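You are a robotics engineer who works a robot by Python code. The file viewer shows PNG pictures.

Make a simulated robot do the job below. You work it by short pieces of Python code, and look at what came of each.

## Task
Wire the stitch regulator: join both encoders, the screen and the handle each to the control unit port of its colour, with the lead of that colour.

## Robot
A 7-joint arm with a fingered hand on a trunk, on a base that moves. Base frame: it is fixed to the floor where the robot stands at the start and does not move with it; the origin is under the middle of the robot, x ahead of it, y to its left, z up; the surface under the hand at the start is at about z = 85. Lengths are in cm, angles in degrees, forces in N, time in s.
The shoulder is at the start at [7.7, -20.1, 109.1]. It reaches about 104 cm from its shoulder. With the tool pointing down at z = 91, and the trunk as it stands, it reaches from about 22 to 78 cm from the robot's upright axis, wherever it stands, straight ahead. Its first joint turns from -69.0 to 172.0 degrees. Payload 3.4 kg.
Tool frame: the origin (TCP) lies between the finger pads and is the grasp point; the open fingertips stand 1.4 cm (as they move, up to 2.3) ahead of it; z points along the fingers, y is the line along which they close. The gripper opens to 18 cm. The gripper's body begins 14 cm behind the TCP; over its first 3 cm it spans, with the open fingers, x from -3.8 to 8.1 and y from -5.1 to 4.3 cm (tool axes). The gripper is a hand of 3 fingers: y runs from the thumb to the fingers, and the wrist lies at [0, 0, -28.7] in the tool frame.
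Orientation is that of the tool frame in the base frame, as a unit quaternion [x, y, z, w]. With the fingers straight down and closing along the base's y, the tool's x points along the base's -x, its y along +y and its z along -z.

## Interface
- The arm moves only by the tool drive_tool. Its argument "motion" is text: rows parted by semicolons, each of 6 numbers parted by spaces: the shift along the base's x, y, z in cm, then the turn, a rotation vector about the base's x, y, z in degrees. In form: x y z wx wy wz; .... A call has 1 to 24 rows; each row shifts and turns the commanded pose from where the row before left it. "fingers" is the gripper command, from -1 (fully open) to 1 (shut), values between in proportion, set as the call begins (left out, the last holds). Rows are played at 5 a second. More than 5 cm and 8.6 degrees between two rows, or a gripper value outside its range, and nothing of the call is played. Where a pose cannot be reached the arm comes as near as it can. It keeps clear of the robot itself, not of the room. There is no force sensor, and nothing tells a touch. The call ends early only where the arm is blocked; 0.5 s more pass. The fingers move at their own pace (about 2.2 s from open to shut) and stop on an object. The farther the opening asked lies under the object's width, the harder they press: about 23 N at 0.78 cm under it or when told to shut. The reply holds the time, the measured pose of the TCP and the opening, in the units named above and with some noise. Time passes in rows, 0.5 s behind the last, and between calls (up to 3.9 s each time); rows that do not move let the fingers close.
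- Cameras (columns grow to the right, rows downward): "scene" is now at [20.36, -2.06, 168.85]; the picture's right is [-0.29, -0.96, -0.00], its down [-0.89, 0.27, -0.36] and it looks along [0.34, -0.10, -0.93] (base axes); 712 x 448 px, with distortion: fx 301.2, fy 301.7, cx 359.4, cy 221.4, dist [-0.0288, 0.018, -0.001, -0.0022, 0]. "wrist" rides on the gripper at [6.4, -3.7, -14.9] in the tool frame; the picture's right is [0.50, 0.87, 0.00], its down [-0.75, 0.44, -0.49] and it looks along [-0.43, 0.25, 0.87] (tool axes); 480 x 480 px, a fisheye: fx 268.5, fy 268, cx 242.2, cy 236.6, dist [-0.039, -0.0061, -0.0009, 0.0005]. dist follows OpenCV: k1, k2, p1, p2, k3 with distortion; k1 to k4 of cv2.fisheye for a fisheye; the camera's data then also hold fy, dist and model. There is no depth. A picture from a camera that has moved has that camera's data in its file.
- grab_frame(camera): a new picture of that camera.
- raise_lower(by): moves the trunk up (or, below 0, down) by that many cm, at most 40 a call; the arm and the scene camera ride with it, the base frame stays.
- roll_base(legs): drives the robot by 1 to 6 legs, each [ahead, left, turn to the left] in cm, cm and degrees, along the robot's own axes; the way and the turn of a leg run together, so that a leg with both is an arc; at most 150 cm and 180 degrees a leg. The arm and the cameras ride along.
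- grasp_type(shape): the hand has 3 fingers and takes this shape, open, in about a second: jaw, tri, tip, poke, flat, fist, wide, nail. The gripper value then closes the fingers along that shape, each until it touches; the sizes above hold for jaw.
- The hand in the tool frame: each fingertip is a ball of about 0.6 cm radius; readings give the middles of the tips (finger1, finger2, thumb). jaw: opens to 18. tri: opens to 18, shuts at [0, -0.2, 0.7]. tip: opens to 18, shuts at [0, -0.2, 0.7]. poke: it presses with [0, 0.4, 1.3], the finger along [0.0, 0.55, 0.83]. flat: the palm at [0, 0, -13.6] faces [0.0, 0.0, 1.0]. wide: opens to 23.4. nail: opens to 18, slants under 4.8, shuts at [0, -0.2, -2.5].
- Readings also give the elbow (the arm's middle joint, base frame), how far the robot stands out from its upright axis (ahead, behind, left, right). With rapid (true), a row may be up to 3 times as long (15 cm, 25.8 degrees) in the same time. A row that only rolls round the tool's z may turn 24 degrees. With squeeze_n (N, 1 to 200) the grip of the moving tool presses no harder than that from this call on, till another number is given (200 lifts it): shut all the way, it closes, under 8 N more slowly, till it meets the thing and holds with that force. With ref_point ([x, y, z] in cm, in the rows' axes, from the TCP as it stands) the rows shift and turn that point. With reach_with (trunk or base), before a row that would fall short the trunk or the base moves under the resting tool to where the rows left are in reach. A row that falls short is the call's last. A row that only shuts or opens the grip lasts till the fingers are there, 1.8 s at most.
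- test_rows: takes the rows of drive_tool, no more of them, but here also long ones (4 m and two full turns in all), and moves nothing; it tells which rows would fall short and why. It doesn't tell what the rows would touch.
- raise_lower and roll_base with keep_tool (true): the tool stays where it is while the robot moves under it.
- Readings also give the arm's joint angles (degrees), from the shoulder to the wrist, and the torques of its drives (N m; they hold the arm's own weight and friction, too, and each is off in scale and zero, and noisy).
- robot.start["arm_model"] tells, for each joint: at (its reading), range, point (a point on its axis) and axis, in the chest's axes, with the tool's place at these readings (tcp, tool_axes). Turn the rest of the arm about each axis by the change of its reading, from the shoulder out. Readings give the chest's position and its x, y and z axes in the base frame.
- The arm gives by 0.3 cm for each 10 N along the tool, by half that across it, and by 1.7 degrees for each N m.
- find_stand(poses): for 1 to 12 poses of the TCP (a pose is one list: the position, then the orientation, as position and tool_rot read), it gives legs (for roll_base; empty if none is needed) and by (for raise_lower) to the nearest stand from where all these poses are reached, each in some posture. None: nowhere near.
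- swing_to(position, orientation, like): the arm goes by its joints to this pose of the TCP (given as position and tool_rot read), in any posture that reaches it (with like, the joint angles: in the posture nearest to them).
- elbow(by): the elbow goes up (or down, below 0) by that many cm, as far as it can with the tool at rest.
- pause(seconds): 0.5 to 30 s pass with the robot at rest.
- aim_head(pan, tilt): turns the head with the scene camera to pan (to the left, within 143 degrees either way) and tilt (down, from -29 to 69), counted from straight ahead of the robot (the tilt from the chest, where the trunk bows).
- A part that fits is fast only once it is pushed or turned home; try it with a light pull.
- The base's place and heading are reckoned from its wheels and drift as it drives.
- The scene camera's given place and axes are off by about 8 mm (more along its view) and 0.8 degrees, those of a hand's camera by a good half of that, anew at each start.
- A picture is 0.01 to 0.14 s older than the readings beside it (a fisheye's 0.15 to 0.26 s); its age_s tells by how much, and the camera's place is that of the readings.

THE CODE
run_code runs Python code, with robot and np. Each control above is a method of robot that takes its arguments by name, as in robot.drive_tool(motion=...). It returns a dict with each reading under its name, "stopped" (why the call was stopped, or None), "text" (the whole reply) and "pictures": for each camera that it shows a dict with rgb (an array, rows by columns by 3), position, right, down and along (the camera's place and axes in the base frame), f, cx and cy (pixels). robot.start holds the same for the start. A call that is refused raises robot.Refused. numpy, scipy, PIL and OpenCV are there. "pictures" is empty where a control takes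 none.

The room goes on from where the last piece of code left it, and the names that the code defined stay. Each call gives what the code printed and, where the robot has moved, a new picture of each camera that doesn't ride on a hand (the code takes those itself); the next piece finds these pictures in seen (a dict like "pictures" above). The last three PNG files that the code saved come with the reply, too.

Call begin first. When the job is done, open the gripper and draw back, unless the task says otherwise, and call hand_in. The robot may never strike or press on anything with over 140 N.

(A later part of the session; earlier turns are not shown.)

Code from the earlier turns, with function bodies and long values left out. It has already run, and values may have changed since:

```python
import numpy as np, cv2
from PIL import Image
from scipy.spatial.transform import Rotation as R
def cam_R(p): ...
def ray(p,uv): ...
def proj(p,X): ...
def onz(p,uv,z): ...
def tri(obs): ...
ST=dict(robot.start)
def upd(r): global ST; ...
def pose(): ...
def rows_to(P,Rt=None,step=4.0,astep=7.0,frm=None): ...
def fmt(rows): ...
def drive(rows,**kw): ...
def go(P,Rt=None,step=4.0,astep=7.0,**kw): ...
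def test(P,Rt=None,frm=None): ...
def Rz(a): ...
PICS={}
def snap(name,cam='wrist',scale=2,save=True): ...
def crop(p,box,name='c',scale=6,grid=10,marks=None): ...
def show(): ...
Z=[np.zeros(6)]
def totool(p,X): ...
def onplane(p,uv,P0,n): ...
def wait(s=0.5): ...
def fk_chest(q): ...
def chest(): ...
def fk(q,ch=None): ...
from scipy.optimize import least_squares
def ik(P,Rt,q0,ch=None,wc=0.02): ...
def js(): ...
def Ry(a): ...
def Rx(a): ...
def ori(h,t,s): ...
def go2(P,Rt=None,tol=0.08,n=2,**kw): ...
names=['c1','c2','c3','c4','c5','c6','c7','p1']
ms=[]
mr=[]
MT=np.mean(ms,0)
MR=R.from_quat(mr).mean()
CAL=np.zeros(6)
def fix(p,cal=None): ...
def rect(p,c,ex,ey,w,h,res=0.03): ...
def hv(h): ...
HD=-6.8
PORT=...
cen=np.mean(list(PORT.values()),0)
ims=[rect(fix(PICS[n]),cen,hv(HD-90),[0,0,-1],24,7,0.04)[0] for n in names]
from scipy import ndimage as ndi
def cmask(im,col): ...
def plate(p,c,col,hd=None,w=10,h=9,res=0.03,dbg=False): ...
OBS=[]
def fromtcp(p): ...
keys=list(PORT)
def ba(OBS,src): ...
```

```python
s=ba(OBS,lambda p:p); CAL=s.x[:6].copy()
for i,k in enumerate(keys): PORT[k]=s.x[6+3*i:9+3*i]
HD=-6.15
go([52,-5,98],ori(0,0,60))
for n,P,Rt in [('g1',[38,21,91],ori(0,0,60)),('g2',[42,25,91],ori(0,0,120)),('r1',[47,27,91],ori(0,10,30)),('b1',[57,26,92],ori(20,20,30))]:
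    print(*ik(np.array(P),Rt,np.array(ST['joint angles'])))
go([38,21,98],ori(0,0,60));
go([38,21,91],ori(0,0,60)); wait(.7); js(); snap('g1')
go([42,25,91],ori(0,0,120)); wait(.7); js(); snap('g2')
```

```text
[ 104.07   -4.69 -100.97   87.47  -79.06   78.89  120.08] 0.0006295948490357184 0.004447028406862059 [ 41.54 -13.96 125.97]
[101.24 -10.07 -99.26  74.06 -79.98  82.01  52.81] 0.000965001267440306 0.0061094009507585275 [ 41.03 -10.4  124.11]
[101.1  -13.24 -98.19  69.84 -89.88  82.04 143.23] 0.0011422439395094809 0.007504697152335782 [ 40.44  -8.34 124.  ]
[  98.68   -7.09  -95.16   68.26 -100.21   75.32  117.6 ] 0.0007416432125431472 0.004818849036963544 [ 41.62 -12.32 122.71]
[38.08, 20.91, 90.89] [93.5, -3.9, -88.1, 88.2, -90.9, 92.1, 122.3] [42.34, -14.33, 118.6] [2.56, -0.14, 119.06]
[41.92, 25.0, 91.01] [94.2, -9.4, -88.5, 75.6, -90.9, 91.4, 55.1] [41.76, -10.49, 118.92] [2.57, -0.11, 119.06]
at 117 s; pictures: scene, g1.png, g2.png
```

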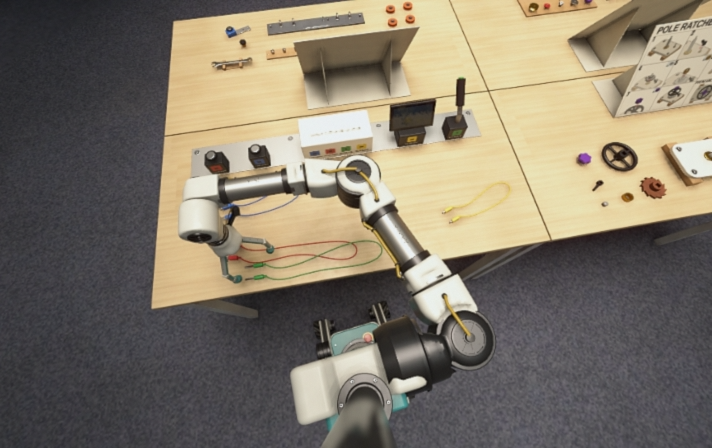

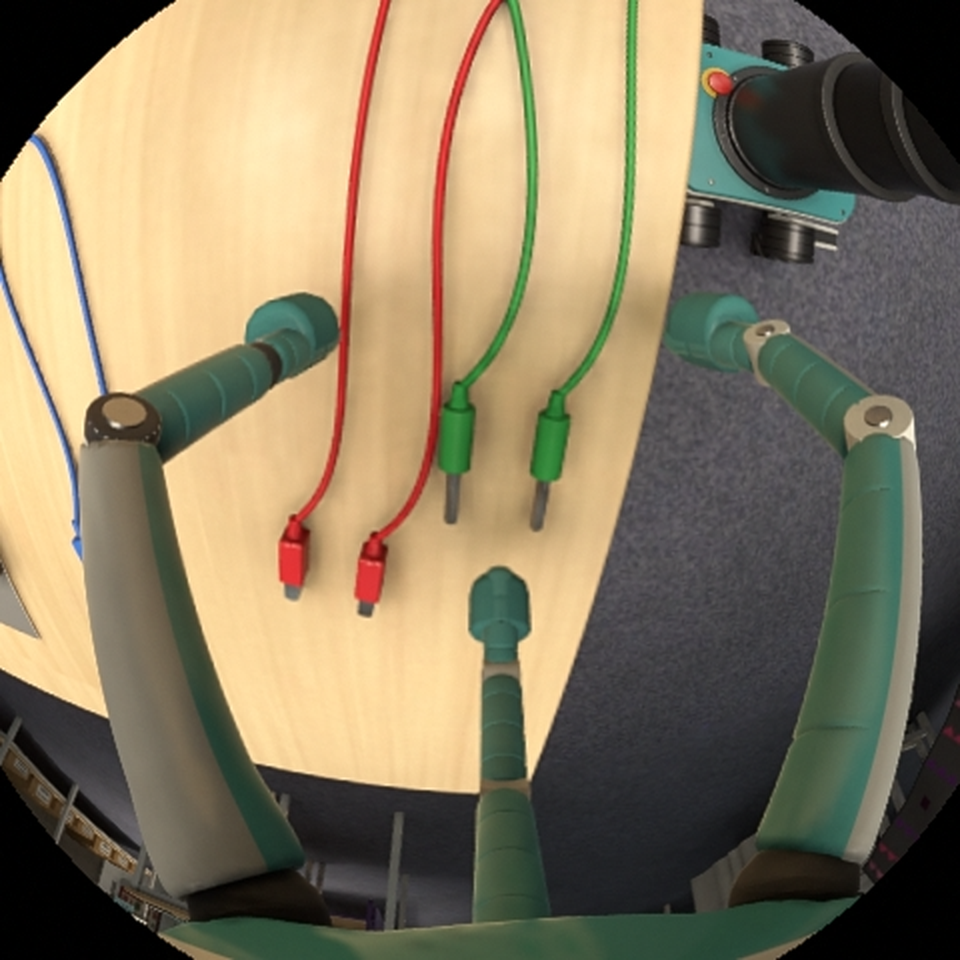

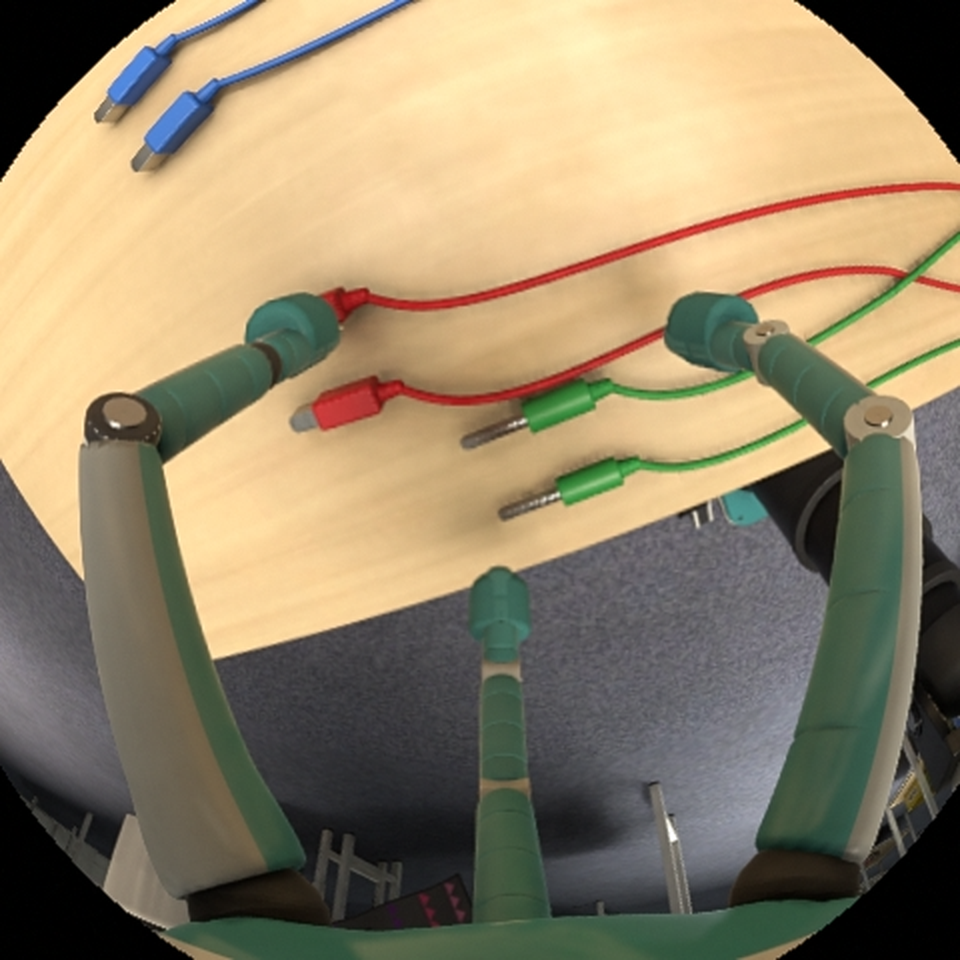

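```python
drive(Z,fingers=-0.9)
go([47,30,90],ori(0,0,120)); wait(.7); js(); snap('r1',save=False)
go([47,30,90],ori(0,0,50)); wait(.7); js(); snap('r2',save=False)
go([48,30,95],ori(20,25,30)); wait(.7); js(); snap('r3',save=False)
ims=[]
for n in ['r1','r2','r3']:
    uv=proj(fix(PICS[n]),[45.7,30.5,85.5])[0].astype(int); print(uv)
    crop(PICS[n],(uv[0]-60,uv[1]-55,uv[0]+60,uv[1]+55),n,8)
```

```text
[46.8, 30.15, 90.12] [93.5, -18.4, -89.0, 55.1, -91.2, 90.5, 43.6] [39.77, -5.05, 118.62] [2.54, -0.03, 119.1]
[47.14, 29.95, 89.88] [93.6, -18.0, -89.2, 55.4, -91.3, 90.2, 113.3] [39.62, -5.34, 118.69] [2.54, -0.02, 119.1]
[47.9, 29.96, 95.2] [101.6, -11.4, -90.0, 82.0, -106.9, 82.6, 134.9] [40.78, -9.38, 123.98] [2.59, -0.14, 119.37]
[251 207]
[268 197]
[312 160]
at 125 s; pictures: scene, r1.png, r2.png, r3.png
```

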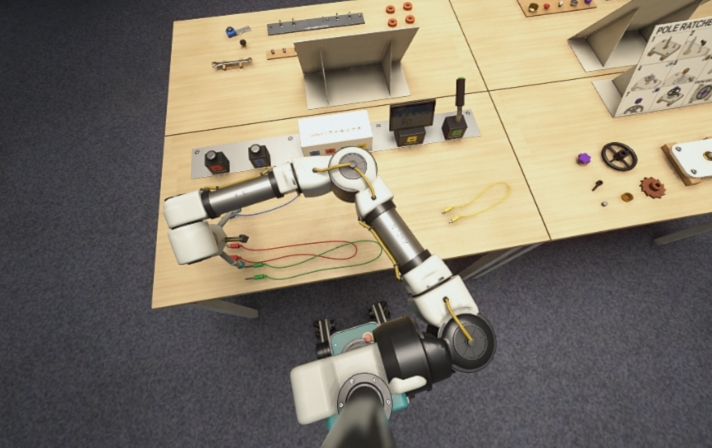

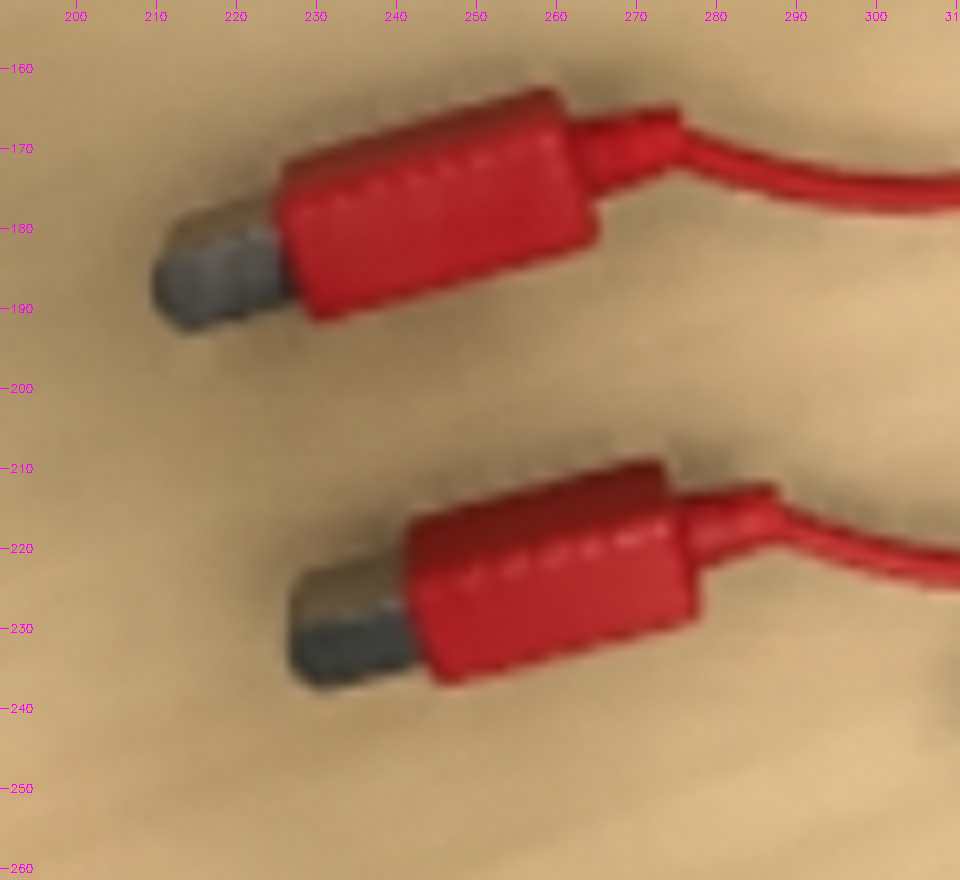

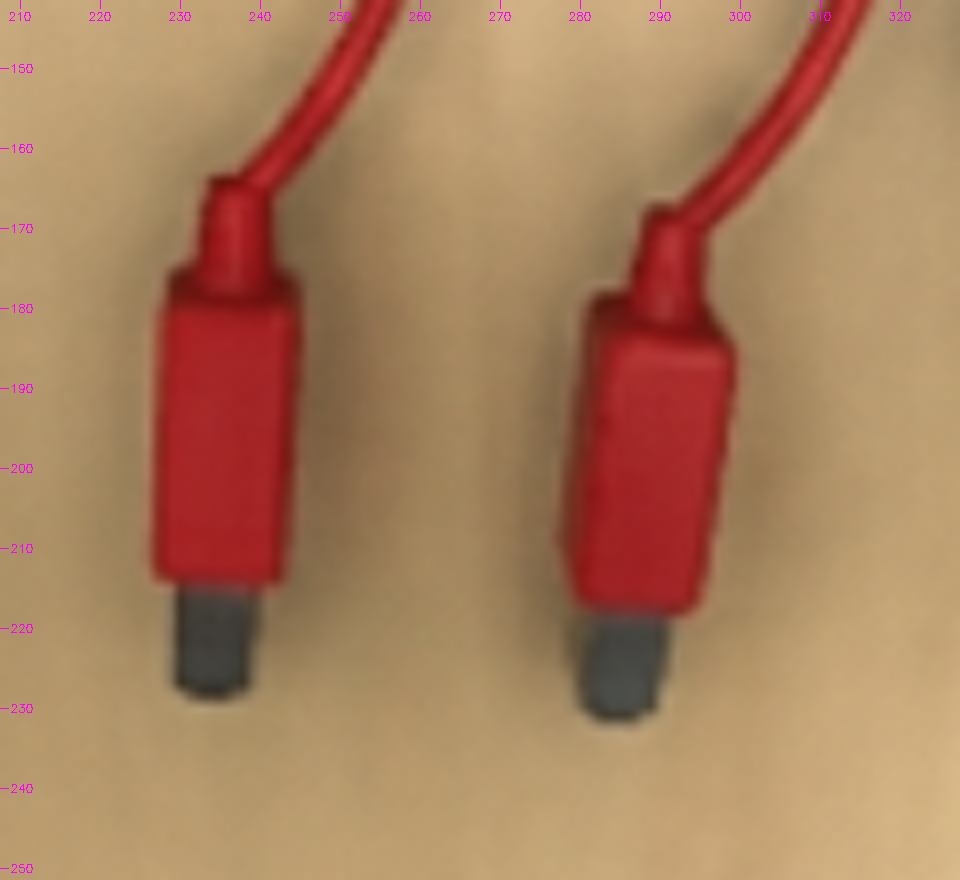

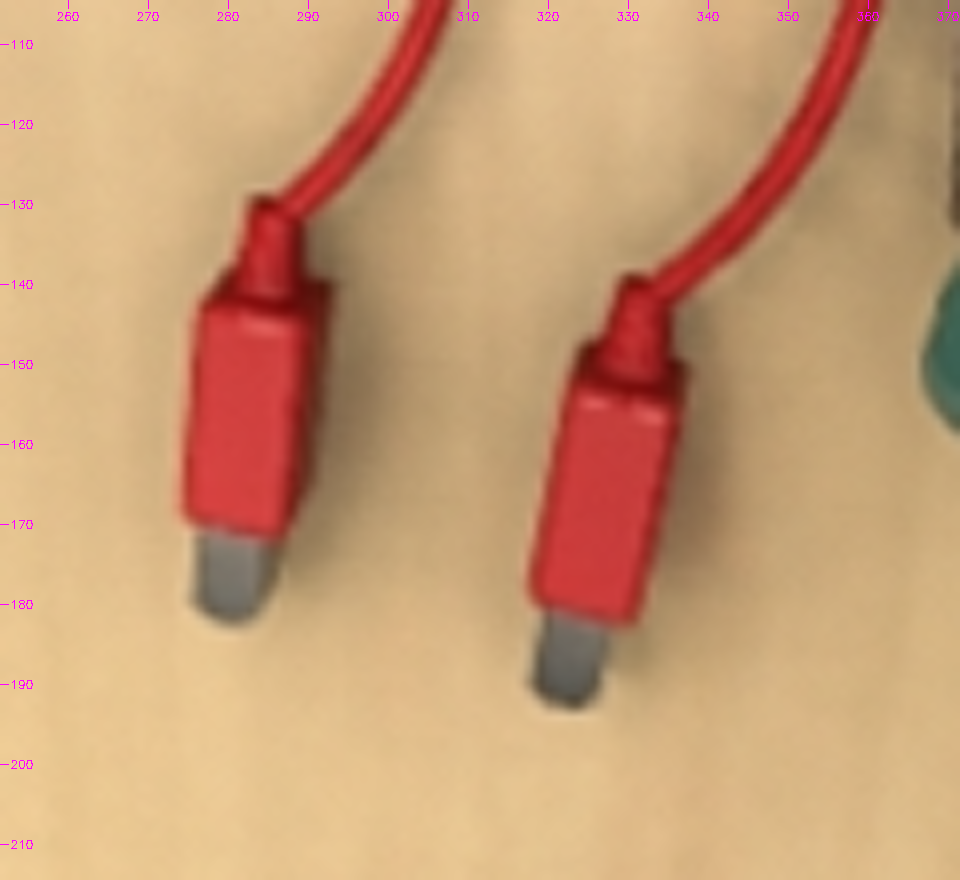

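```python
r1,r2,r3=[fix(PICS[n]) for n in ['r1','r2','r3']]
C={}
for n,a,b,c in [('fl',(225.5,178),(226.5,214),(274.5,170)),('fr',(229.5,192),(243,215),(287.5,172)),('rl',(261,167.5),(228,179.5),(277,142.5)),('rr',(265.5,181),(245,180),(290.5,144)),('rel',(275.5,167.5),(237,164),(285,129.5)),('tip',(210,187),(234,229),(280.5,182.5)),
   ('Bfl',(241.5,224.5),(279.5,217.5),(317.5,180)),('Bfr',(245,237.5),(295,218.5),(331,183)),('Brl',(274.5,217),(284,183.5),(323,152)),('Brr',(278,228.5),(300,185),(337,154.5))]:
    C[n],e=tri([(r1,a),(r2,b),(r3,c)]); print(n,C[n],e)
for a,b in [('fl','fr'),('fl','rl'),('fr','rr'),('Bfl','Bfr'),('Bfl','Brl')]: print(a,b,np.linalg.norm(C[a]-C[b]))
# bottom edge of near side of plug B in r1
n=np.cross(C['Bfl']-C['Brl'],[0,0,1]); print(onplane(r1,[(241.5,217),(273,208.5)],C['Bfl'],n))
print('tip side',onplane(r1,[(230,222.5),(240,220.5),(230,229),(240,226.5)],C['Bfl']+np.array([-.2,0,0]),n))
ims=[]
for k in ['bC','rC','gC','yC']:
    L=[rect(fix(PICS[n]),plate(fix(PICS[n]),PORT[k],k[0],w=5,h=5)['X'],hv(HD-90),[0,0,-1],3.6,3,0.01)[0].astype(float) for n in dict(bC=['c1','c2','c5','c7'],rC=['c1','c2','c7','c4'],gC=['c1','c2','c5','c7'],yC=['c2','c4','c5','c6'])[k]]
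    ims.append(np.mean(L,0).astype(np.uint8))
Image.fromarray(np.hstack(ims)).save('a.png')
```

```text
fl [49.   30.83 86.67] [array([-0.7,  1.2]), array([-0.2,  0.3]), array([-0.3, -1.1])]
fr [47.87 31.19 86.44] [array([-0.5,  1.2]), array([-0.9, -0.2]), array([ 0.1, -0.6])]
rl [48.39 28.28 86.5 ] [array([-0.3,  0.8]), array([-0.4,  0.6]), array([-0.1, -1. ])]
rr [47.27 28.54 86.32] [array([-0.5,  1.3]), array([-1.1, -0. ]), array([ 0.2, -0.8])]
rel [47.67 27.41 85.79] [array([-0. ,  0.9]), array([-1.4,  0.2]), array([ 0.6, -0.4])]
tip [48.81 32.38 86.14] [array([-1.2,  2.3]), array([-0.9, -0.5]), array([-0.3, -1.3])]
Bfl [45.2  31.77 86.62] [array([-0.7,  1.6]), array([-0.9, -0.2]), array([-0., -1.])]
Bfr [44.02 32.13 86.48] [array([-0.5,  1.2]), array([-0.9, -0.2]), array([ 0.1, -0.7])]
Brl [44.52 29.22 86.52] [array([0. , 0.4]), array([-0.6,  0.3]), array([ 0.3, -0.4])]
Brr [43.38 29.51 86.34] [array([-0.3,  1. ]), array([-1.1, -0.5]), array([ 0.3, -0.2])]
fl fr 1.206678008428528
fl rl 2.6204802520261747
fr rr 2.7189271223447298
Bfl Bfr 1.2404283882767326
Bfl Brl 2.640476608190489
[[45.19 31.73 85.05]
 [44.51 29.18 84.89]]
tip side [[45.26 32.78 85.14]
 [45.05 31.95 85.22]
 [45.25 32.72 86.28]
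 [45.04 31.94 86.27]]
at 125 s; pictures: a.png
```

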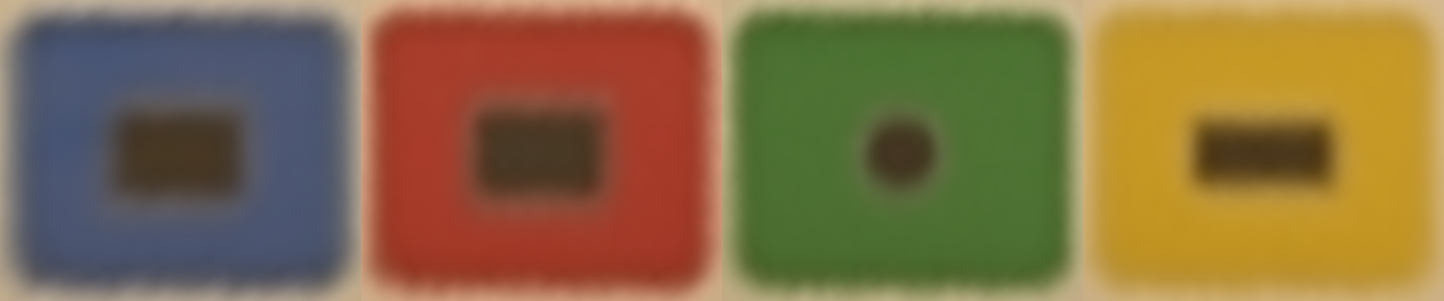

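```python
drive(Z,fingers=-0.3)
qq=np.array([95,40,-85,90,-90,90,100.])
for P in [[69,-14.2,90],[64.6,-54,90],[66.4,-38,90]]:
    print(*ik(np.array(P),ori(HD,0,30),qq))
go([48,10,100],ori(0,10,30))
go([55,-25,98],ori(0,20,30)); js()
for n,P,Rt in [('e1',[56,-42,95],ori(-7,35,20)),('e2',[56,-46,96],ori(-7,35,90)),('e3',[55,-50,95],ori(15,30,40)),('e4',[55,-40,97],ori(-35,25,80))]:
    go(P,Rt); wait(0.7); js(); snap(n,save=False)
im=np.vstack([np.hstack([PICS[s]['rgb'] for s in ss]) for ss in [['e1','e2'],['e3','e4']]]); Image.fromarray(im).resize((1440,1440),Image.LANCZOS).save('a.png')
```

```text
[ 98.15  26.93 -99.8   56.96 -82.54  85.23  95.55] 0.00017219027318004983 0.0022619454912363 [ 39.84 -34.6  121.27]
[ 95.38  54.22 -94.5   41.3  -86.79  88.26  53.13] 0.00030756727038135084 0.003116780987272051 [ 29.24 -49.34 119.63]
[ 97.27  48.78 -97.39  57.89 -85.47  86.83  74.98] 0.00023292999025412107 0.0023337644849957214 [ 31.88 -46.84 120.44]
[54.99, -25.26, 97.77] [98.7, 63.9, -83.7, 111.7, -99.1, 85.6, 107.8] [23.83, -53.14, 121.26] [2.5, -0.72, 119.21]
[56.11, -41.82, 94.81] [90.9, 86.8, -83.8, 114.6, -110.7, 64.6, 109.2] [9.73, -57.93, 119.56] [2.38, -0.78, 119.46]
go err [ 0.01  0.08 -0.53] 0.10021944106695958 t: 136.8
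position: [55.99, -46.08, 96.53]
tool_rot: [-0.632, 0.714, -0.226, 0.199]
finger_gap: 11.92
shape: jaw
fingertips: [[5.59, 3.17, 0.82], [-5.61, 3.27, 0.76], [0.04, -6.44, 0.81]]
joint angles: [88.8, 90.4, -80.4, 110.7, -106.1, 63.1, 31.0]
joint torques: [9.06, 2.19, 9.97, -0.27, 0.72, -0.49
[56.03, -46.11, 96.56] [88.9, 90.4, -80.4, 110.6, -106.0, 63.1, 30.9] [7.14, -58.85, 119.85] [2.37, -0.81, 119.46]
[55.04, -49.98, 94.85] [85.9, 92.9, -81.4, 96.7, -83.4, 60.3, 37.4] [5.69, -58.65, 119.51] [2.52, -0.81, 119.0]
[54.89, -39.84, 97.15] [91.2, 72.9, -75.3, 110.5, -110.9, 93.3, 79.3] [18.64, -56.09, 118.92] [2.52, -0.61, 119.17]
at 143 s; pictures: scene, a.png
```

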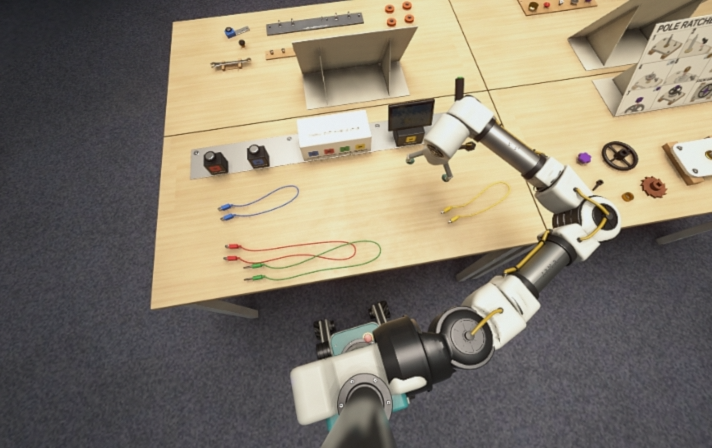

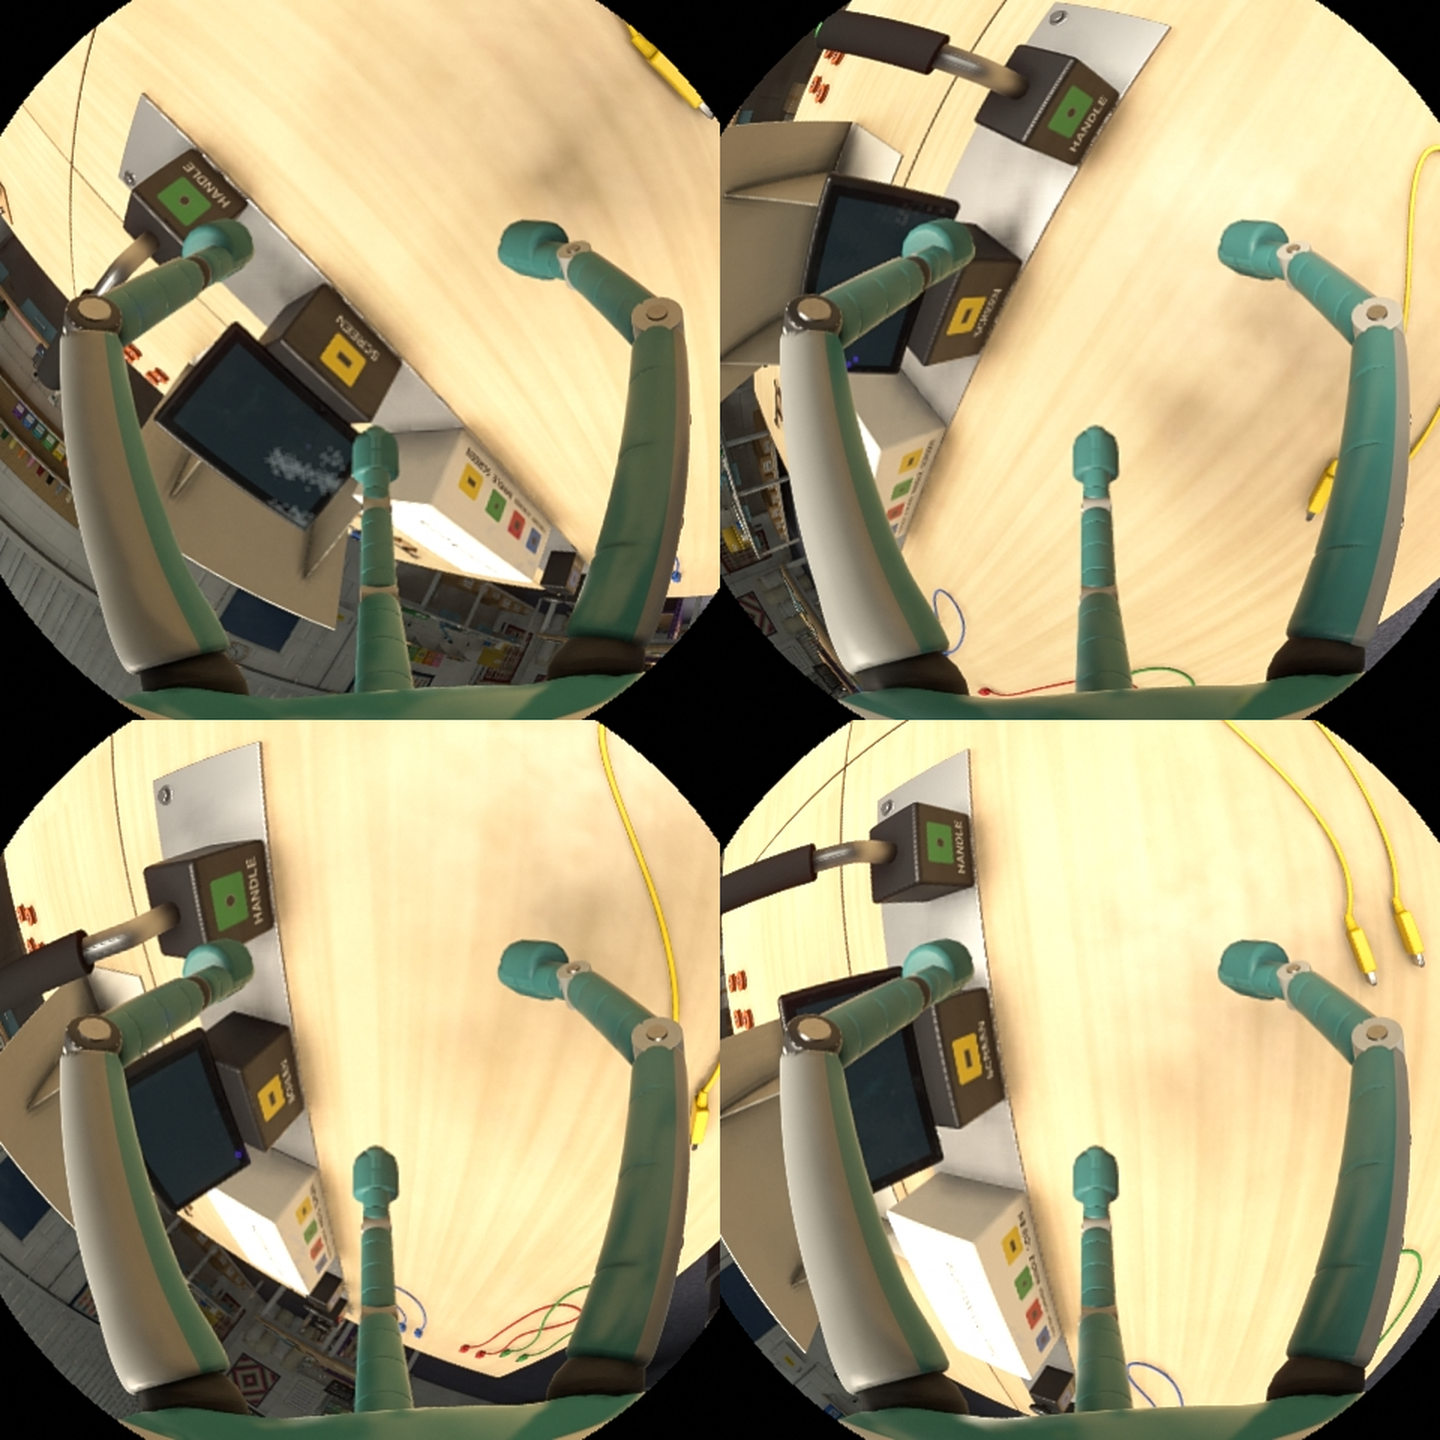

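```python
E={n:fix(PICS[n]) for n in ['e1','e2','e3','e4']}
PORT['yS']=np.array([69.4,-38,89.4]);PORT['gH']=np.array([67.6,-54,89.4])
for k in ['yS','gH']:
    ob=[]
    for n,p in E.items():
        d=plate(p,PORT[k],k[0],w=8,h=8)
        if d and d['fill']>0.9: ob.append((p,d['uv'])); print(n,k,d['X'],np.round(d['size'],2))
    X,e=tri(ob); print(k,X,e); PORT[k]=X
def facef(X): 
    d=np.array(X)-PORT['gC']; return np.array([d@hv(HD),d@hv(HD+90),d[2]])
def U(x,y,i): return ((x-720*(i%2))/1.5,(y-720*(i//2))/1.5)
for nm,o in dict(scrBR=[('e1',U(236,321,0)),('e2',U(958,204,1)),('e3',U(203,1028,2)),('e4',U(900,968,3))],scrTR=[('e1',U(160,415,0)),('e2',U(833,176,1)),('e4',U(781,1001,3))],scrBL=[('e3',U(250,1165,2)),('e4',U(941,1155,3))],
  hbase=[('e2',U(1015,85,1)),('e3',U(168,918,2)),('e4',U(886,852,3))],grip0=[('e2',U(942,53,1)),('e3',U(85,953,2)),('e4',U(815,861,3))],boxTR=[('e3',U(283,1172,2)),('e4',U(978,1195,3))],
  htopfront=[('e2',U(1070,57,1)),('e3',U(190,860,2)),('e4',U(917,803,3))]).items():
    X,e=tri([(E[n],uv) for n,uv in o]); print(nm,X,facef(X),e)
print({k:facef(v) for k,v in PORT.items()})
```

```text
e1 yS [ 69.34 -38.56  89.35] [3.48 2.88]
e2 yS [ 69.34 -38.57  89.47] [3.55 2.97]
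e3 yS [ 69.35 -38.42  89.49] [3.69 3.03]
e4 yS [ 69.34 -38.55  89.48] [3.51 3.  ]
yS [ 69.27 -38.56  89.5 ] [array([-0.4,  0.8]), array([0.1, 0.3]), array([ 0.1, -0.6]), array([ 0.3, -0.1])]
e1 gH [ 67.45 -55.36  89.4 ] [3.42 2.79]
e2 gH [ 67.45 -55.42  89.45] [3.36 2.79]
e3 gH [ 67.46 -55.31  89.48] [3.42 2.79]
e4 gH [ 67.45 -55.38  89.51] [3.39 2.76]
gH [ 67.43 -55.36  89.48] [array([-0.5,  0.3]), array([-0.2,  0.4]), array([ 0.1, -0.5]), array([0.3, 0. ])]
scrBR [ 71.6  -46.56  91.81] [  3.09 -31.93   2.37] [array([-0.3,  0.8]), array([-0. ,  0.4]), array([-0.3, -0.6]), array([ 0.7, -0.2])]
scrTR [ 75.67 -46.77 100.37] [  7.16 -31.7   10.93] [array([-0.5,  0.2]), array([-0.6, -0.5]), array([1.2, 0.2])]
scrBL [ 71.98 -31.85  92.83] [  1.89 -17.27   3.4 ] [array([-0.3,  0. ]), array([ 0.4, -0. ])]
hbase [ 70.02 -55.58  92.69] [  2.48 -41.07   3.26] [array([-0.5,  1.5]), array([-0.7, -0.7]), array([ 0.1, -0.7])]
grip0 [ 71.91 -55.85  97.97] [  4.4  -41.13   8.54] [array([-2.3,  1.7]), array([ 0.8, -1.2]), array([ 0. , -1.5])]
boxTR [ 73.61 -25.31  88.75] [  2.81 -10.59  -0.69] [array([-1.8,  0.2]), array([ 2.2, -0.2])]
htopfront [ 67.5  -58.7   91.66] [  0.31 -44.45   2.22] [array([1.6, 1. ]), array([ 0.4, -0.2]), array([-1.9,  0.2])]
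{'yC': array([ 0.04, -5.63, -0.12]), 'gC': array([0., 0., 0.]), 'rC': array([ 0.08,  5.59, -0.04]), 'bC': array([ 0.05, 11.15,  0.03]), 'yS': array([ -0.08, -24.23,   0.07]), 'gH': array([ -0.12, -41.13,   0.05])}
at 143 s; pictures: none, as the robot has not moved
```

```python
g1,g2=fix(PICS['g1']),fix(PICS['g2'])
for n,a,b in [('tipN',(268.5,265),(249.5,257.5)),('relN',(279,196.5),(319,231.5)),('tipF',(225.5,261),(231,222)),('relF',(229.5,191.5),(305.5,192.5))]:
    print(n,*tri([(g1,a),(g2,b)]))
go([48,-10,100],ori(0,5,60))
go([37,21,98],ori(83,0,30))
drive(Z,fingers=0.0)
go([36,22,89],ori(83,0,30)); wait(.7); js()
p=snap('g3')
```

```text
tipN [36.4  28.   85.83] [array([-0.6, -0.9]), array([-0.3,  1.1])]
relN [35.79 21.38 85.93] [array([-0.3, -0.5]), array([-0.2,  0.5])]
tipF [40.28 27.56 85.8 ] [array([-0.5, -0.7]), array([-0.3,  0.9])]
relF [39.67 20.95 85.95] [array([-0.3, -0.4]), array([-0.2,  0.4])]
go err [-0.38  0.66  0.2 ] 0.3008689311414719 t: 148.0
position: [37.38, 20.34, 97.8]
tool_rot: [0.833, -0.553, -0.002, 0.001]
finger_gap: 11.92
shape: jaw
fingertips: [[5.59, 3.17, 0.82], [-5.61, 3.27, 0.76], [0.04, -6.44, 0.81]]
joint angles: [97.5, -3.7, -81.8, 88.9, -86.9, 98.2, 70.1]
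joint torques: [19.53, 1.29, 9.31, -0.14, 0.85, -0.15, -
go err [ 0.23 -0.43 -0.12] 0.4734509372296394 t: 150.3
position: [35.77, 22.43, 89.12]
tool_rot: [0.836, -0.549, 0.002, 0.0]
finger_gap: 8.97
shape: jaw
fingertips: [[4.44, 2.61, 0.66], [-4.5, 2.61, 0.72], [0.05, -5.24, 0.71]]
joint angles: [91.5, -6.8, -88.4, 88.7, -93.2, 92.1, 72.0]
joint torques: [19.02, 0.35, 9.51, 0.9, 0.76, -0.14, -0.11]

[35.78, 22.42, 89.13] [91.5, -6.8, -88.4, 88.8, -93.2, 92.1, 72.0] [42.11, -12.43, 117.18] [2.54, 0.05, 118.96]
at 151 s; pictures: scene, g3.png
```

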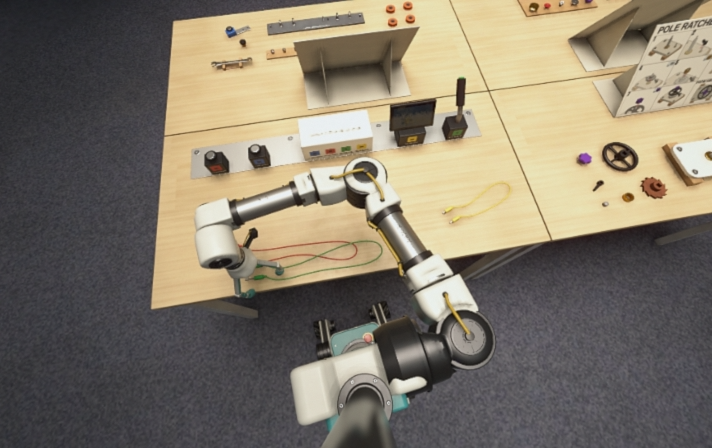

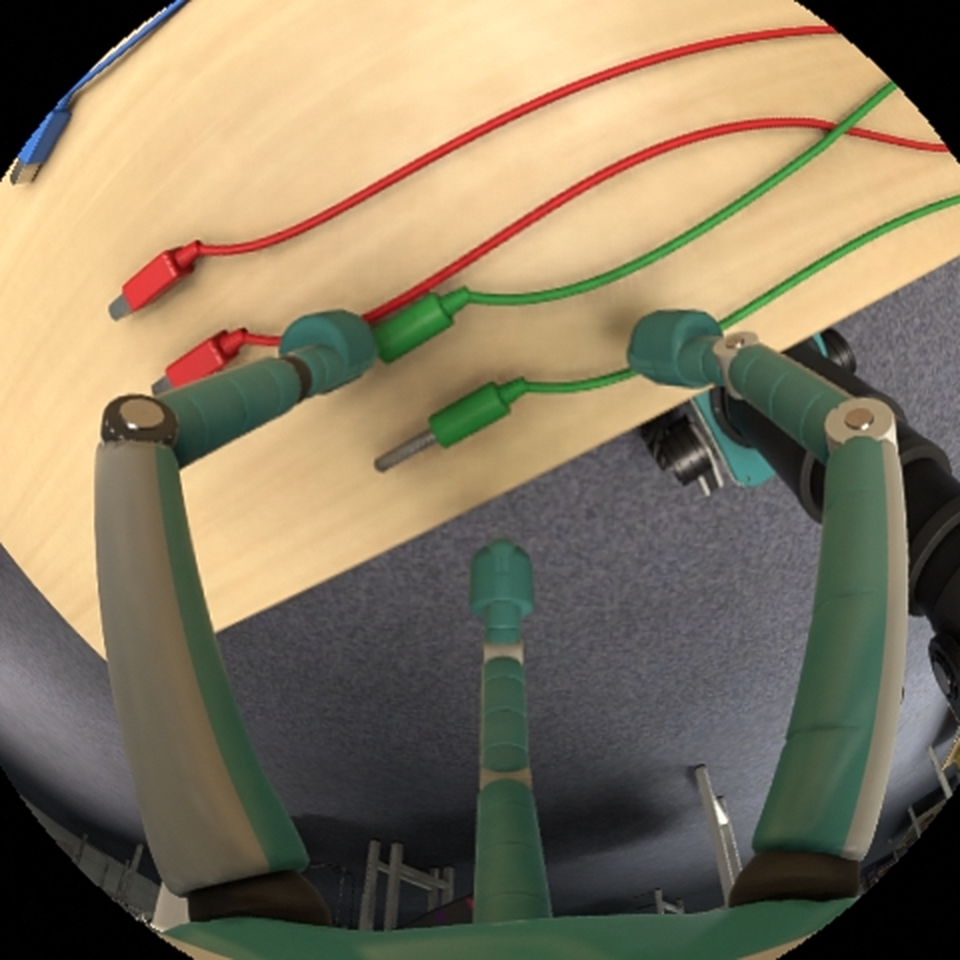

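```python
from scipy.optimize import minimize
from scipy.spatial import ConvexHull
def ring(x,r,n=20): a=np.linspace(0,2*np.pi,n,endpoint=False); return np.c_[np.full(n,x),r*np.cos(a),r*np.sin(a)]
def rbox(x,w,h,c=0.0):
    if c==0: return np.array([[x,sy*w/2,sz*h/2] for sy in(-1,1) for sz in(-1,1)])
    return np.array([[x,sy*(w/2-a),sz*(h/2-b)] for sy in(-1,1) for sz in(-1,1) for a,b in((c,0),(0,c))])
DIM=dict(g=dict(L=2.9,W=1.4,H=1.4,tl=2.8,tw=.62,th=.62),r=dict(L=2.7,W=1.6,H=1.25,tl=1.3,tw=1.15,th=.8),y=dict(L=2.65,W=1.6,H=.95,tl=1.0,tw=1.2,th=.5))
DIM['b']=DIM['r']
def model(col,d=None):
    d=DIM[col] if d is None else d
    L,W,H,tl,tw,th=[d[k] for k in ['L','W','H','tl','tw','th']]
    if col=='g':
        body=np.r_[ring(0,W/2-.05),ring(-.06,W/2),ring(-L+.06,W/2),ring(-L,W/2-.05)]; tip=np.r_[ring(0,tw/2),ring(tl-.18,tw/2),ring(tl,tw/2-.15)]
    else:
        body=np.r_[rbox(0,W-.1,H-.1),rbox(-.06,W,H,.06),rbox(-L+.06,W,H,.06),rbox(-L,W-.1,H-.1)]; tip=np.r_[rbox(0,tw,th),rbox(tl-.18,tw,th),rbox(tl,tw-.3,th-.3)]
    rel=np.r_[ring(-L,.38),ring(-L-1.0,.24)]
    return dict(body=body,tip=tip,rel=rel)
def hulls(p,M,T,Rp):
    out={}
    for k,v in M.items():
        uv=proj(p,Rp.apply(v)+T); out[k]=uv[ConvexHull(uv).vertices]
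    return out
def softhull(h,X,Y,s=0.6):
    e=np.roll(h,-1,0)-h; n=np.c_[e[:,1],-e[:,0]]; n/=np.linalg.norm(n,axis=1)[:,None]+1e-9
    d=(X[...,None]*n[:,0]+Y[...,None]*n[:,1]-(h*n).sum(1)).max(-1)
    return 1/(1+np.exp(np.clip(d/s*1.7,-30,30)))
def overlay(p,M,T,Rp,name='c',half=45,scale=10,extra=None,save=True,cen=None):
    hs=hulls(p,M,T,Rp); c=np.round(proj(p,T)[0] if cen is None else cen).astype(int)
    x0,y0=max(c[0]-half,0),max(c[1]-half,0)
    im=cv2.resize(p['rgb'][y0:y0+2*half,x0:x0+2*half],None,fx=scale,fy=scale,interpolation=cv2.INTER_CUBIC).copy()
    for h in list(hs.values())+(extra or []):
        cv2.polylines(im,[np.round((h-[x0,y0]+.5)*scale).astype(np.int32)],True,(255,0,255),1)
    if save: Image.fromarray(im).save(name+'.png')
    return im
def fitplug(views,col,T,Rp,free='xyw',dims=(),prior=None,iters=2,d0=None):
    # region fit: each band of pixels near the outline is explained as a mix of part colour and local background
    d=dict(DIM[col] if d0 is None else d0)
    def unpack(x):
        t=np.zeros(3);w=np.zeros(3);dd=dict(d)
        for k,v in zip(list(free)+list(dims),x):
            if k in dims: dd[k]=dd[k]+v
            elif k in 'xyz': t['xyz'.index(k)]=v
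            else: w['upw'.index(k)]=v*0.3
        return T+t,(R.from_rotvec([0,0,w[2]])*Rp*R.from_rotvec([w[0],w[1],0])),dd
    for it in range(iters):
        data=[]
        for p in views:
            hs=hulls(p,model(col,d),T,Rp); al=np.vstack(list(hs.values())); x0,y0=np.floor(al.min(0)-7).astype(int).clip(0,479); x1,y1=np.ceil(al.max(0)+7).astype(int).clip(0,479)
            X,Y=np.meshgrid(np.arange(x0,x1),np.arange(y0,y1)); im=p['rgb'][y0:y1,x0:x1].astype(float)
            ch=im/(im.sum(-1,keepdims=True)+20)
            sb=np.maximum(softhull(hs['body'],X,Y),softhull(hs['rel'],X,Y)); stp=softhull(hs['tip'],X,Y)
            fg=np.median(ch[sb>.9],0); bg=np.median(ch[(sb<.02)&(stp<.02)],0)
            u=fg-bg; a=((ch-bg)@u)/(u@u); off=np.linalg.norm(ch-bg-a[...,None]*u,axis=-1)/np.linalg.norm(u)
            w=(off<0.45)*(~ndi.binary_dilation((stp>.3)&(sb<.5),iterations=0 or 1)*0.7+0.3)
            data.append((p,X,Y,np.clip((a-.12)/.66,0,1),w))
        def f(x):
            Tt,Rr,dd=unpack(x); M=model(col,dd); out=[]
            for p,X,Y,a,w in data:
                hs=hulls(p,M,Tt,Rr); m=np.maximum(softhull(hs['body'],X,Y),softhull(hs['rel'],X,Y)); out.append(((m-a)*w).ravel())
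            return np.concatenate(out+[x*(0.3 if prior is None else np.array(prior))])
        s=least_squares(f,np.zeros(len(free)+len(dims)),diff_step=None,x_scale=0.1,max_nfev=25)
        T,Rp,d=unpack(s.x)
    return T,Rp,d,s.cost
g3=fix(PICS['g3'])
T,Rp,d,c=fitplug([g1,g2,g3],'g',np.array([36.15,25.2,85.8]),Rz(84.7),'xyzw',('L','W'),iters=3)
print(T,Rp.as_euler('ZYX',degrees=True),d,c)
Image.fromarray(np.hstack([overlay(p,model('g',d),T,Rp,save=False,half=48,scale=5) for p in [g1,g2,g3]])).save('a.png')
```

```text
[36.08 25.08 85.69] [83.72  0.    0.  ] {'L': np.float64(2.7961386892594593), 'W': np.float64(1.2891548607429872), 'H': 1.4, 'tl': 2.8, 'tw': 0.62, 'th': 0.62} 108.24875101403403
at 151 s; pictures: a.png
```

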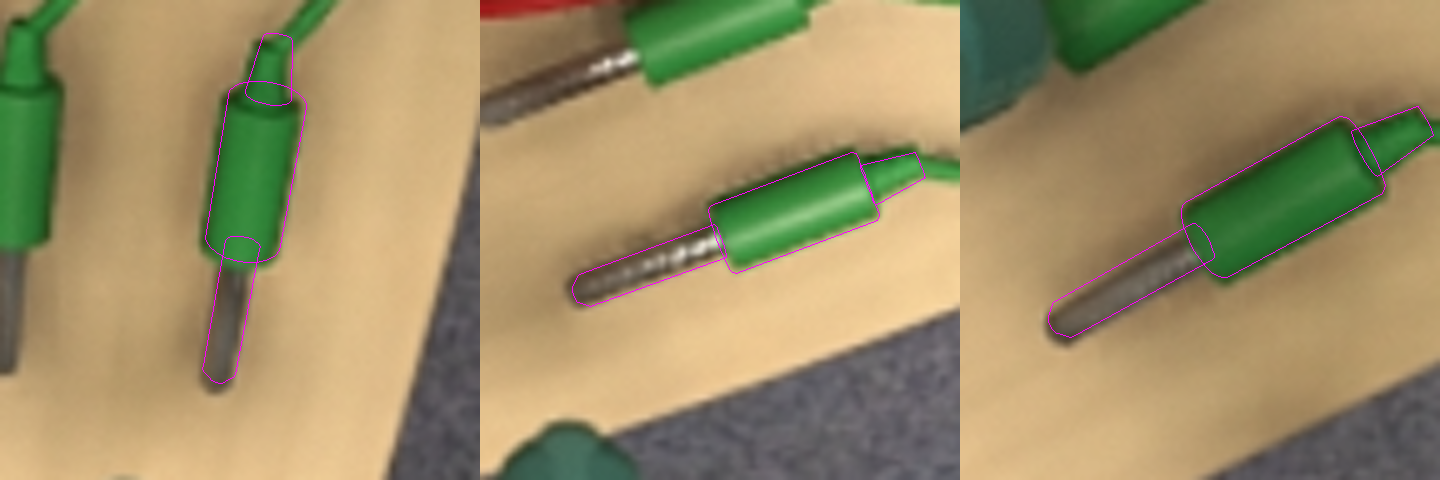

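```python
DIM['g'].update(L=2.8,W=1.35,H=1.35,tl=2.95,tw=.62)
for n in ['c1','c2','c3','c5','c7','g1','g2','g3','r1','r2','e1','e2']:
    p=PICS[n];P,Rr=p['tcp']; Rc=R.from_matrix(cam_R(p))*MR.inv()
    print(n,p['position']-Rc.apply([6.4,-3.7,-14.9])-P,np.degrees((Rc*Rr.inv()).as_rotvec()),Rr.inv().apply(p['position']-P))
CMD=list(pose())
def drv(rows,**kw):
    global CMD
    r=None
    for i in range(0,len(rows),24):
        ch=rows[i:i+24]
        r=upd(robot.drive_tool(motion=fmt(ch),**kw))
        for w in ch: CMD=[CMD[0]+w[:3],R.from_rotvec(np.radians(w[3:]))*CMD[1]]
        if r.get('stopped') or np.linalg.norm(CMD[0]-pose()[0])>1.5:
            print('drv: off',CMD[0]-pose()[0],r['text'][-400:]); CMD=list(pose()); break
    return r
def mv(P,Rt=None,step=3.0,astep=6.0,**kw):
    return drv(rows_to(P,CMD[1] if Rt is None else Rt,step,astep,frm=CMD),**kw)
def err(P,Rt):
    p,Rr=pose(); return np.array(P)-p,np.degrees((Rt*Rr.inv()).as_rotvec())
def mvp(P,Rt,tol=0.1,n=3,gain=0.7,**kw):
    mv(P,Rt,**kw)
    for i in range(n):
        e,w=err(P,Rt)
        if np.linalg.norm(e)<tol and np.linalg.norm(w)<0.5: break
        if np.linalg.norm(e)>1.2: print('big',e,w); break
        drv([np.r_[e*gain,w*gain*(np.linalg.norm(w)>0.4)]])
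    return err(P,Rt)
def gapf(g): return float(np.clip(1-g/9,-1,1))
def grip(g,**kw):
    r=drv(Z,fingers=gapf(g),**kw); return r['finger_gap'],r['fingertips']
AT=np.array([-.866,-.5,0])
Tg=T.copy(); hg=83.7
print(grip(3.3))
Rt=ori(hg+6,0,30)
pinch=Tg-hv(hg)*2.3
Pg=pinch-hv(hg+6)*0.77; Pg[2]=87.8
print(mvp(Pg,Rt),CMD[0]-pose()[0])
p=fix(snap('g4',save=False))
T4,R4,_,c=fitplug([p],'g',Tg,Rz(hg),'xyw'); print(T4,R4.as_euler('ZYX',degrees=True))
overlay(p,model('g'),T4,R4,half=80,scale=6)
```

```text
c1 [ 0.24 -0.14 -0.1 ] [-0.03 -0.01  0.04] [  6.31  -3.84 -14.65]
c2 [ 0.26 -0.14  0.12] [-0.02  0.04 -0.08] [  6.49  -3.99 -14.79]
c3 [ 0.1  -0.1  -0.06] [-0.07 -0.02 -0.04] [  6.48  -3.67 -14.79]
c5 [ 0.11 -0.23 -0.2 ] [-0.08 -0.08 -0.06] [  6.52  -3.71 -14.62]
c7 [ 0.19 -0.02 -0.09] [ 0.17 -0.29 -0.02] [  6.35  -3.78 -14.73]
g1 [ 0.1   0.03 -0.05] [-0.05 -0.08 -0.  ] [  6.32  -3.74 -14.86]
g2 [ 0.15 -0.2   0.02] [0.   0.07 0.09] [  6.65  -3.76 -14.91]
g3 [-0.01  0.01 -0.04] [ 0.12 -0.05  0.12] [  6.41  -3.69 -14.86]
r1 [ 0.08 -0.05 -0.2 ] [0.14 0.08 0.08] [  6.51  -3.75 -14.69]
r2 [-0.   -0.08  0.04] [ 0.08 -0.04 -0.04] [  6.48  -3.75 -14.93]
e1 [ 0.36 -0.17  0.05] [-0.02 -0.02  0.  ] [  6.13  -3.93 -14.73]
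e2 [ 0.16 -0.06 -0.12] [ 0.14 -0.23 -0.02] [  6.48  -3.7  -14.7 ]
(3.07, [[1.53, 0.78, 0.57], [-1.5, 0.92, 0.51], [-0.01, -1.77, 0.66]])
(array([ 0.25,  0.11, -0.01]), array([-0.1 ,  0.06,  0.11])) [ 0.09  0.17 -0.03]
[36.12 25.14 85.69] [83.39  0.    0.  ]
at 155 s; pictures: scene, c.png
```

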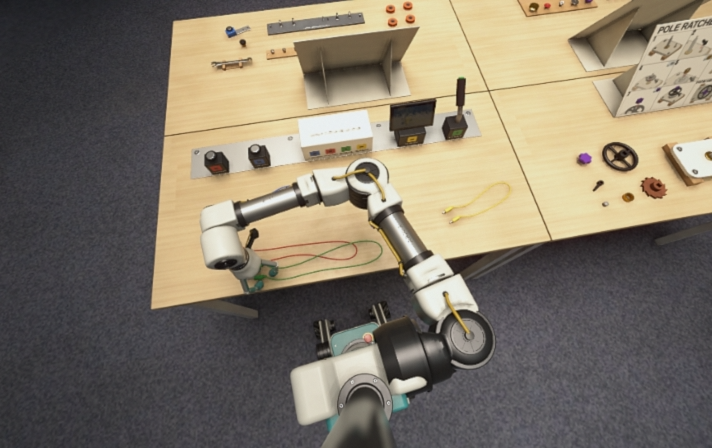

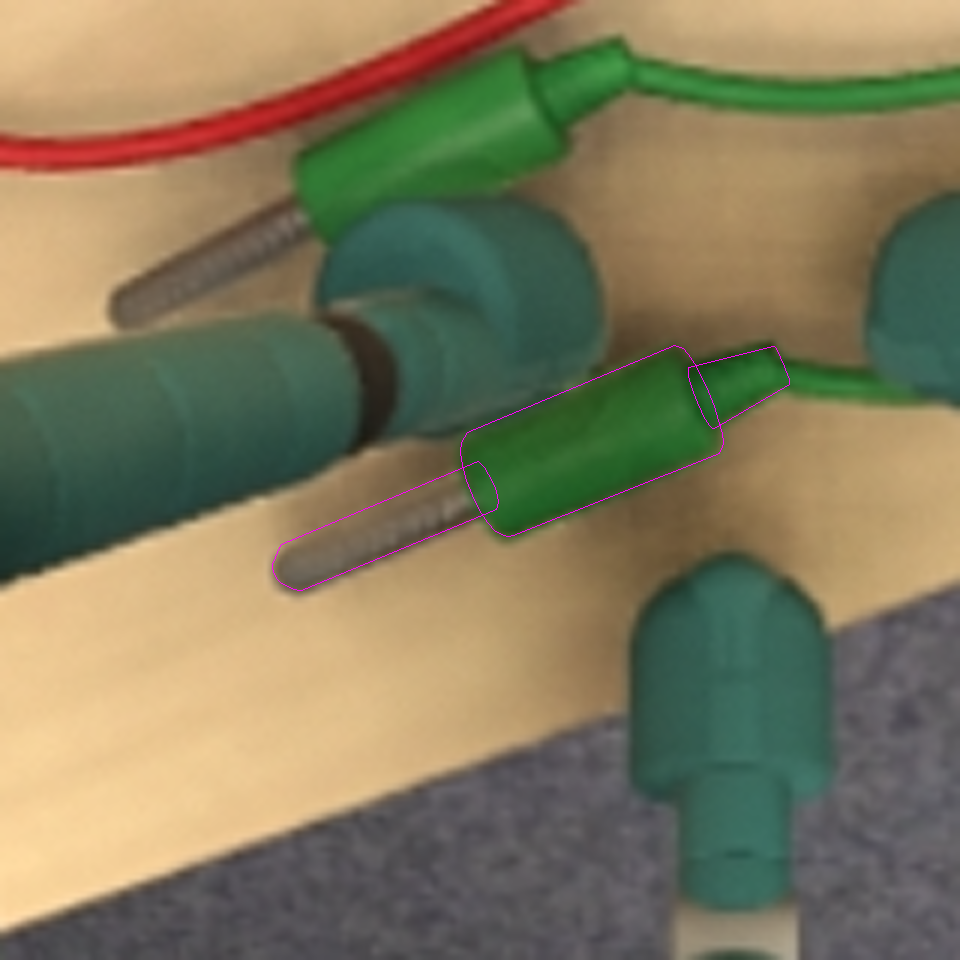

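```python
MT=np.array([6.41,-3.70,-14.87])
def ctool(p):
    # tool pose from the (unfixed) camera pose
    Rc=R.from_matrix(cam_R(p))*MR.inv(); return np.array(p['position'])-Rc.apply(MT),Rc
def look(name='last'):
    raw=snap(name,save=False); raw['ct']=ctool(raw); raw['tips']=np.array(ST['fingertips']); return fix(raw)
def tipcirc(p,r=0.6):
    P,Rc=p['ct']; out=[]
    for t in p['tips']:
        X=P+Rc.apply(t); v=X-p['position']; v/=np.linalg.norm(v); a=np.cross(v,[0,0,1.]);a/=np.linalg.norm(a);b=np.cross(v,a)
        th=np.linspace(0,2*np.pi,24); out.append(proj(p,X+r*(np.cos(th)[:,None]*a+np.sin(th)[:,None]*b)))
    return out
wait(); print(ST['finger_gap'],ST['fingertips'])
pinch=T4-hv(83.5)*2.3
Pg=pinch-hv(hg+6)*0.77; Pg[2]=86.5
mv(Pg+[0,0,.5]+CMD[0]-pose()[0],Rt,step=1); print(err(Pg,Rt))
drv([np.r_[err(Pg,Rt)[0],0,0,0]]); print(err(Pg,Rt))
p=look('g5'); print(p['ct'][0],Pg,ST['fingertips'],ST['joint torques'])
T5,R5,_,c=fitplug([p],'g',T4,R4,'xyw'); print(T5,R5.as_euler('ZYX',degrees=True))
overlay(p,model('g'),T5,R5,half=60,scale=8,extra=tipcirc(p),cen=(240,225))
```

```text
3.22 [[1.85, 1.17, 0.69], [-1.97, 1.11, 0.74], [0.01, -2.21, 0.71]]
(array([-0.22, -0.14, -0.63]), array([ 0.  , -0.  ,  0.21]))
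(array([ 0.16, -0.05,  0.03]), array([-0.1 ,  0.06,  0.11]))
[35.9  22.04 86.56] [35.86 22.09 86.5 ] [[1.85, 1.17, 0.69], [-1.97, 1.11, 0.74], [0.01, -2.21, 0.71]] [19.21, -0.09, 9.48, 0.92, 0.82, -0.15, -0.17]
[36.06 24.94 85.69] [84.39  0.    0.  ]
at 156 s; pictures: scene, c.png
```

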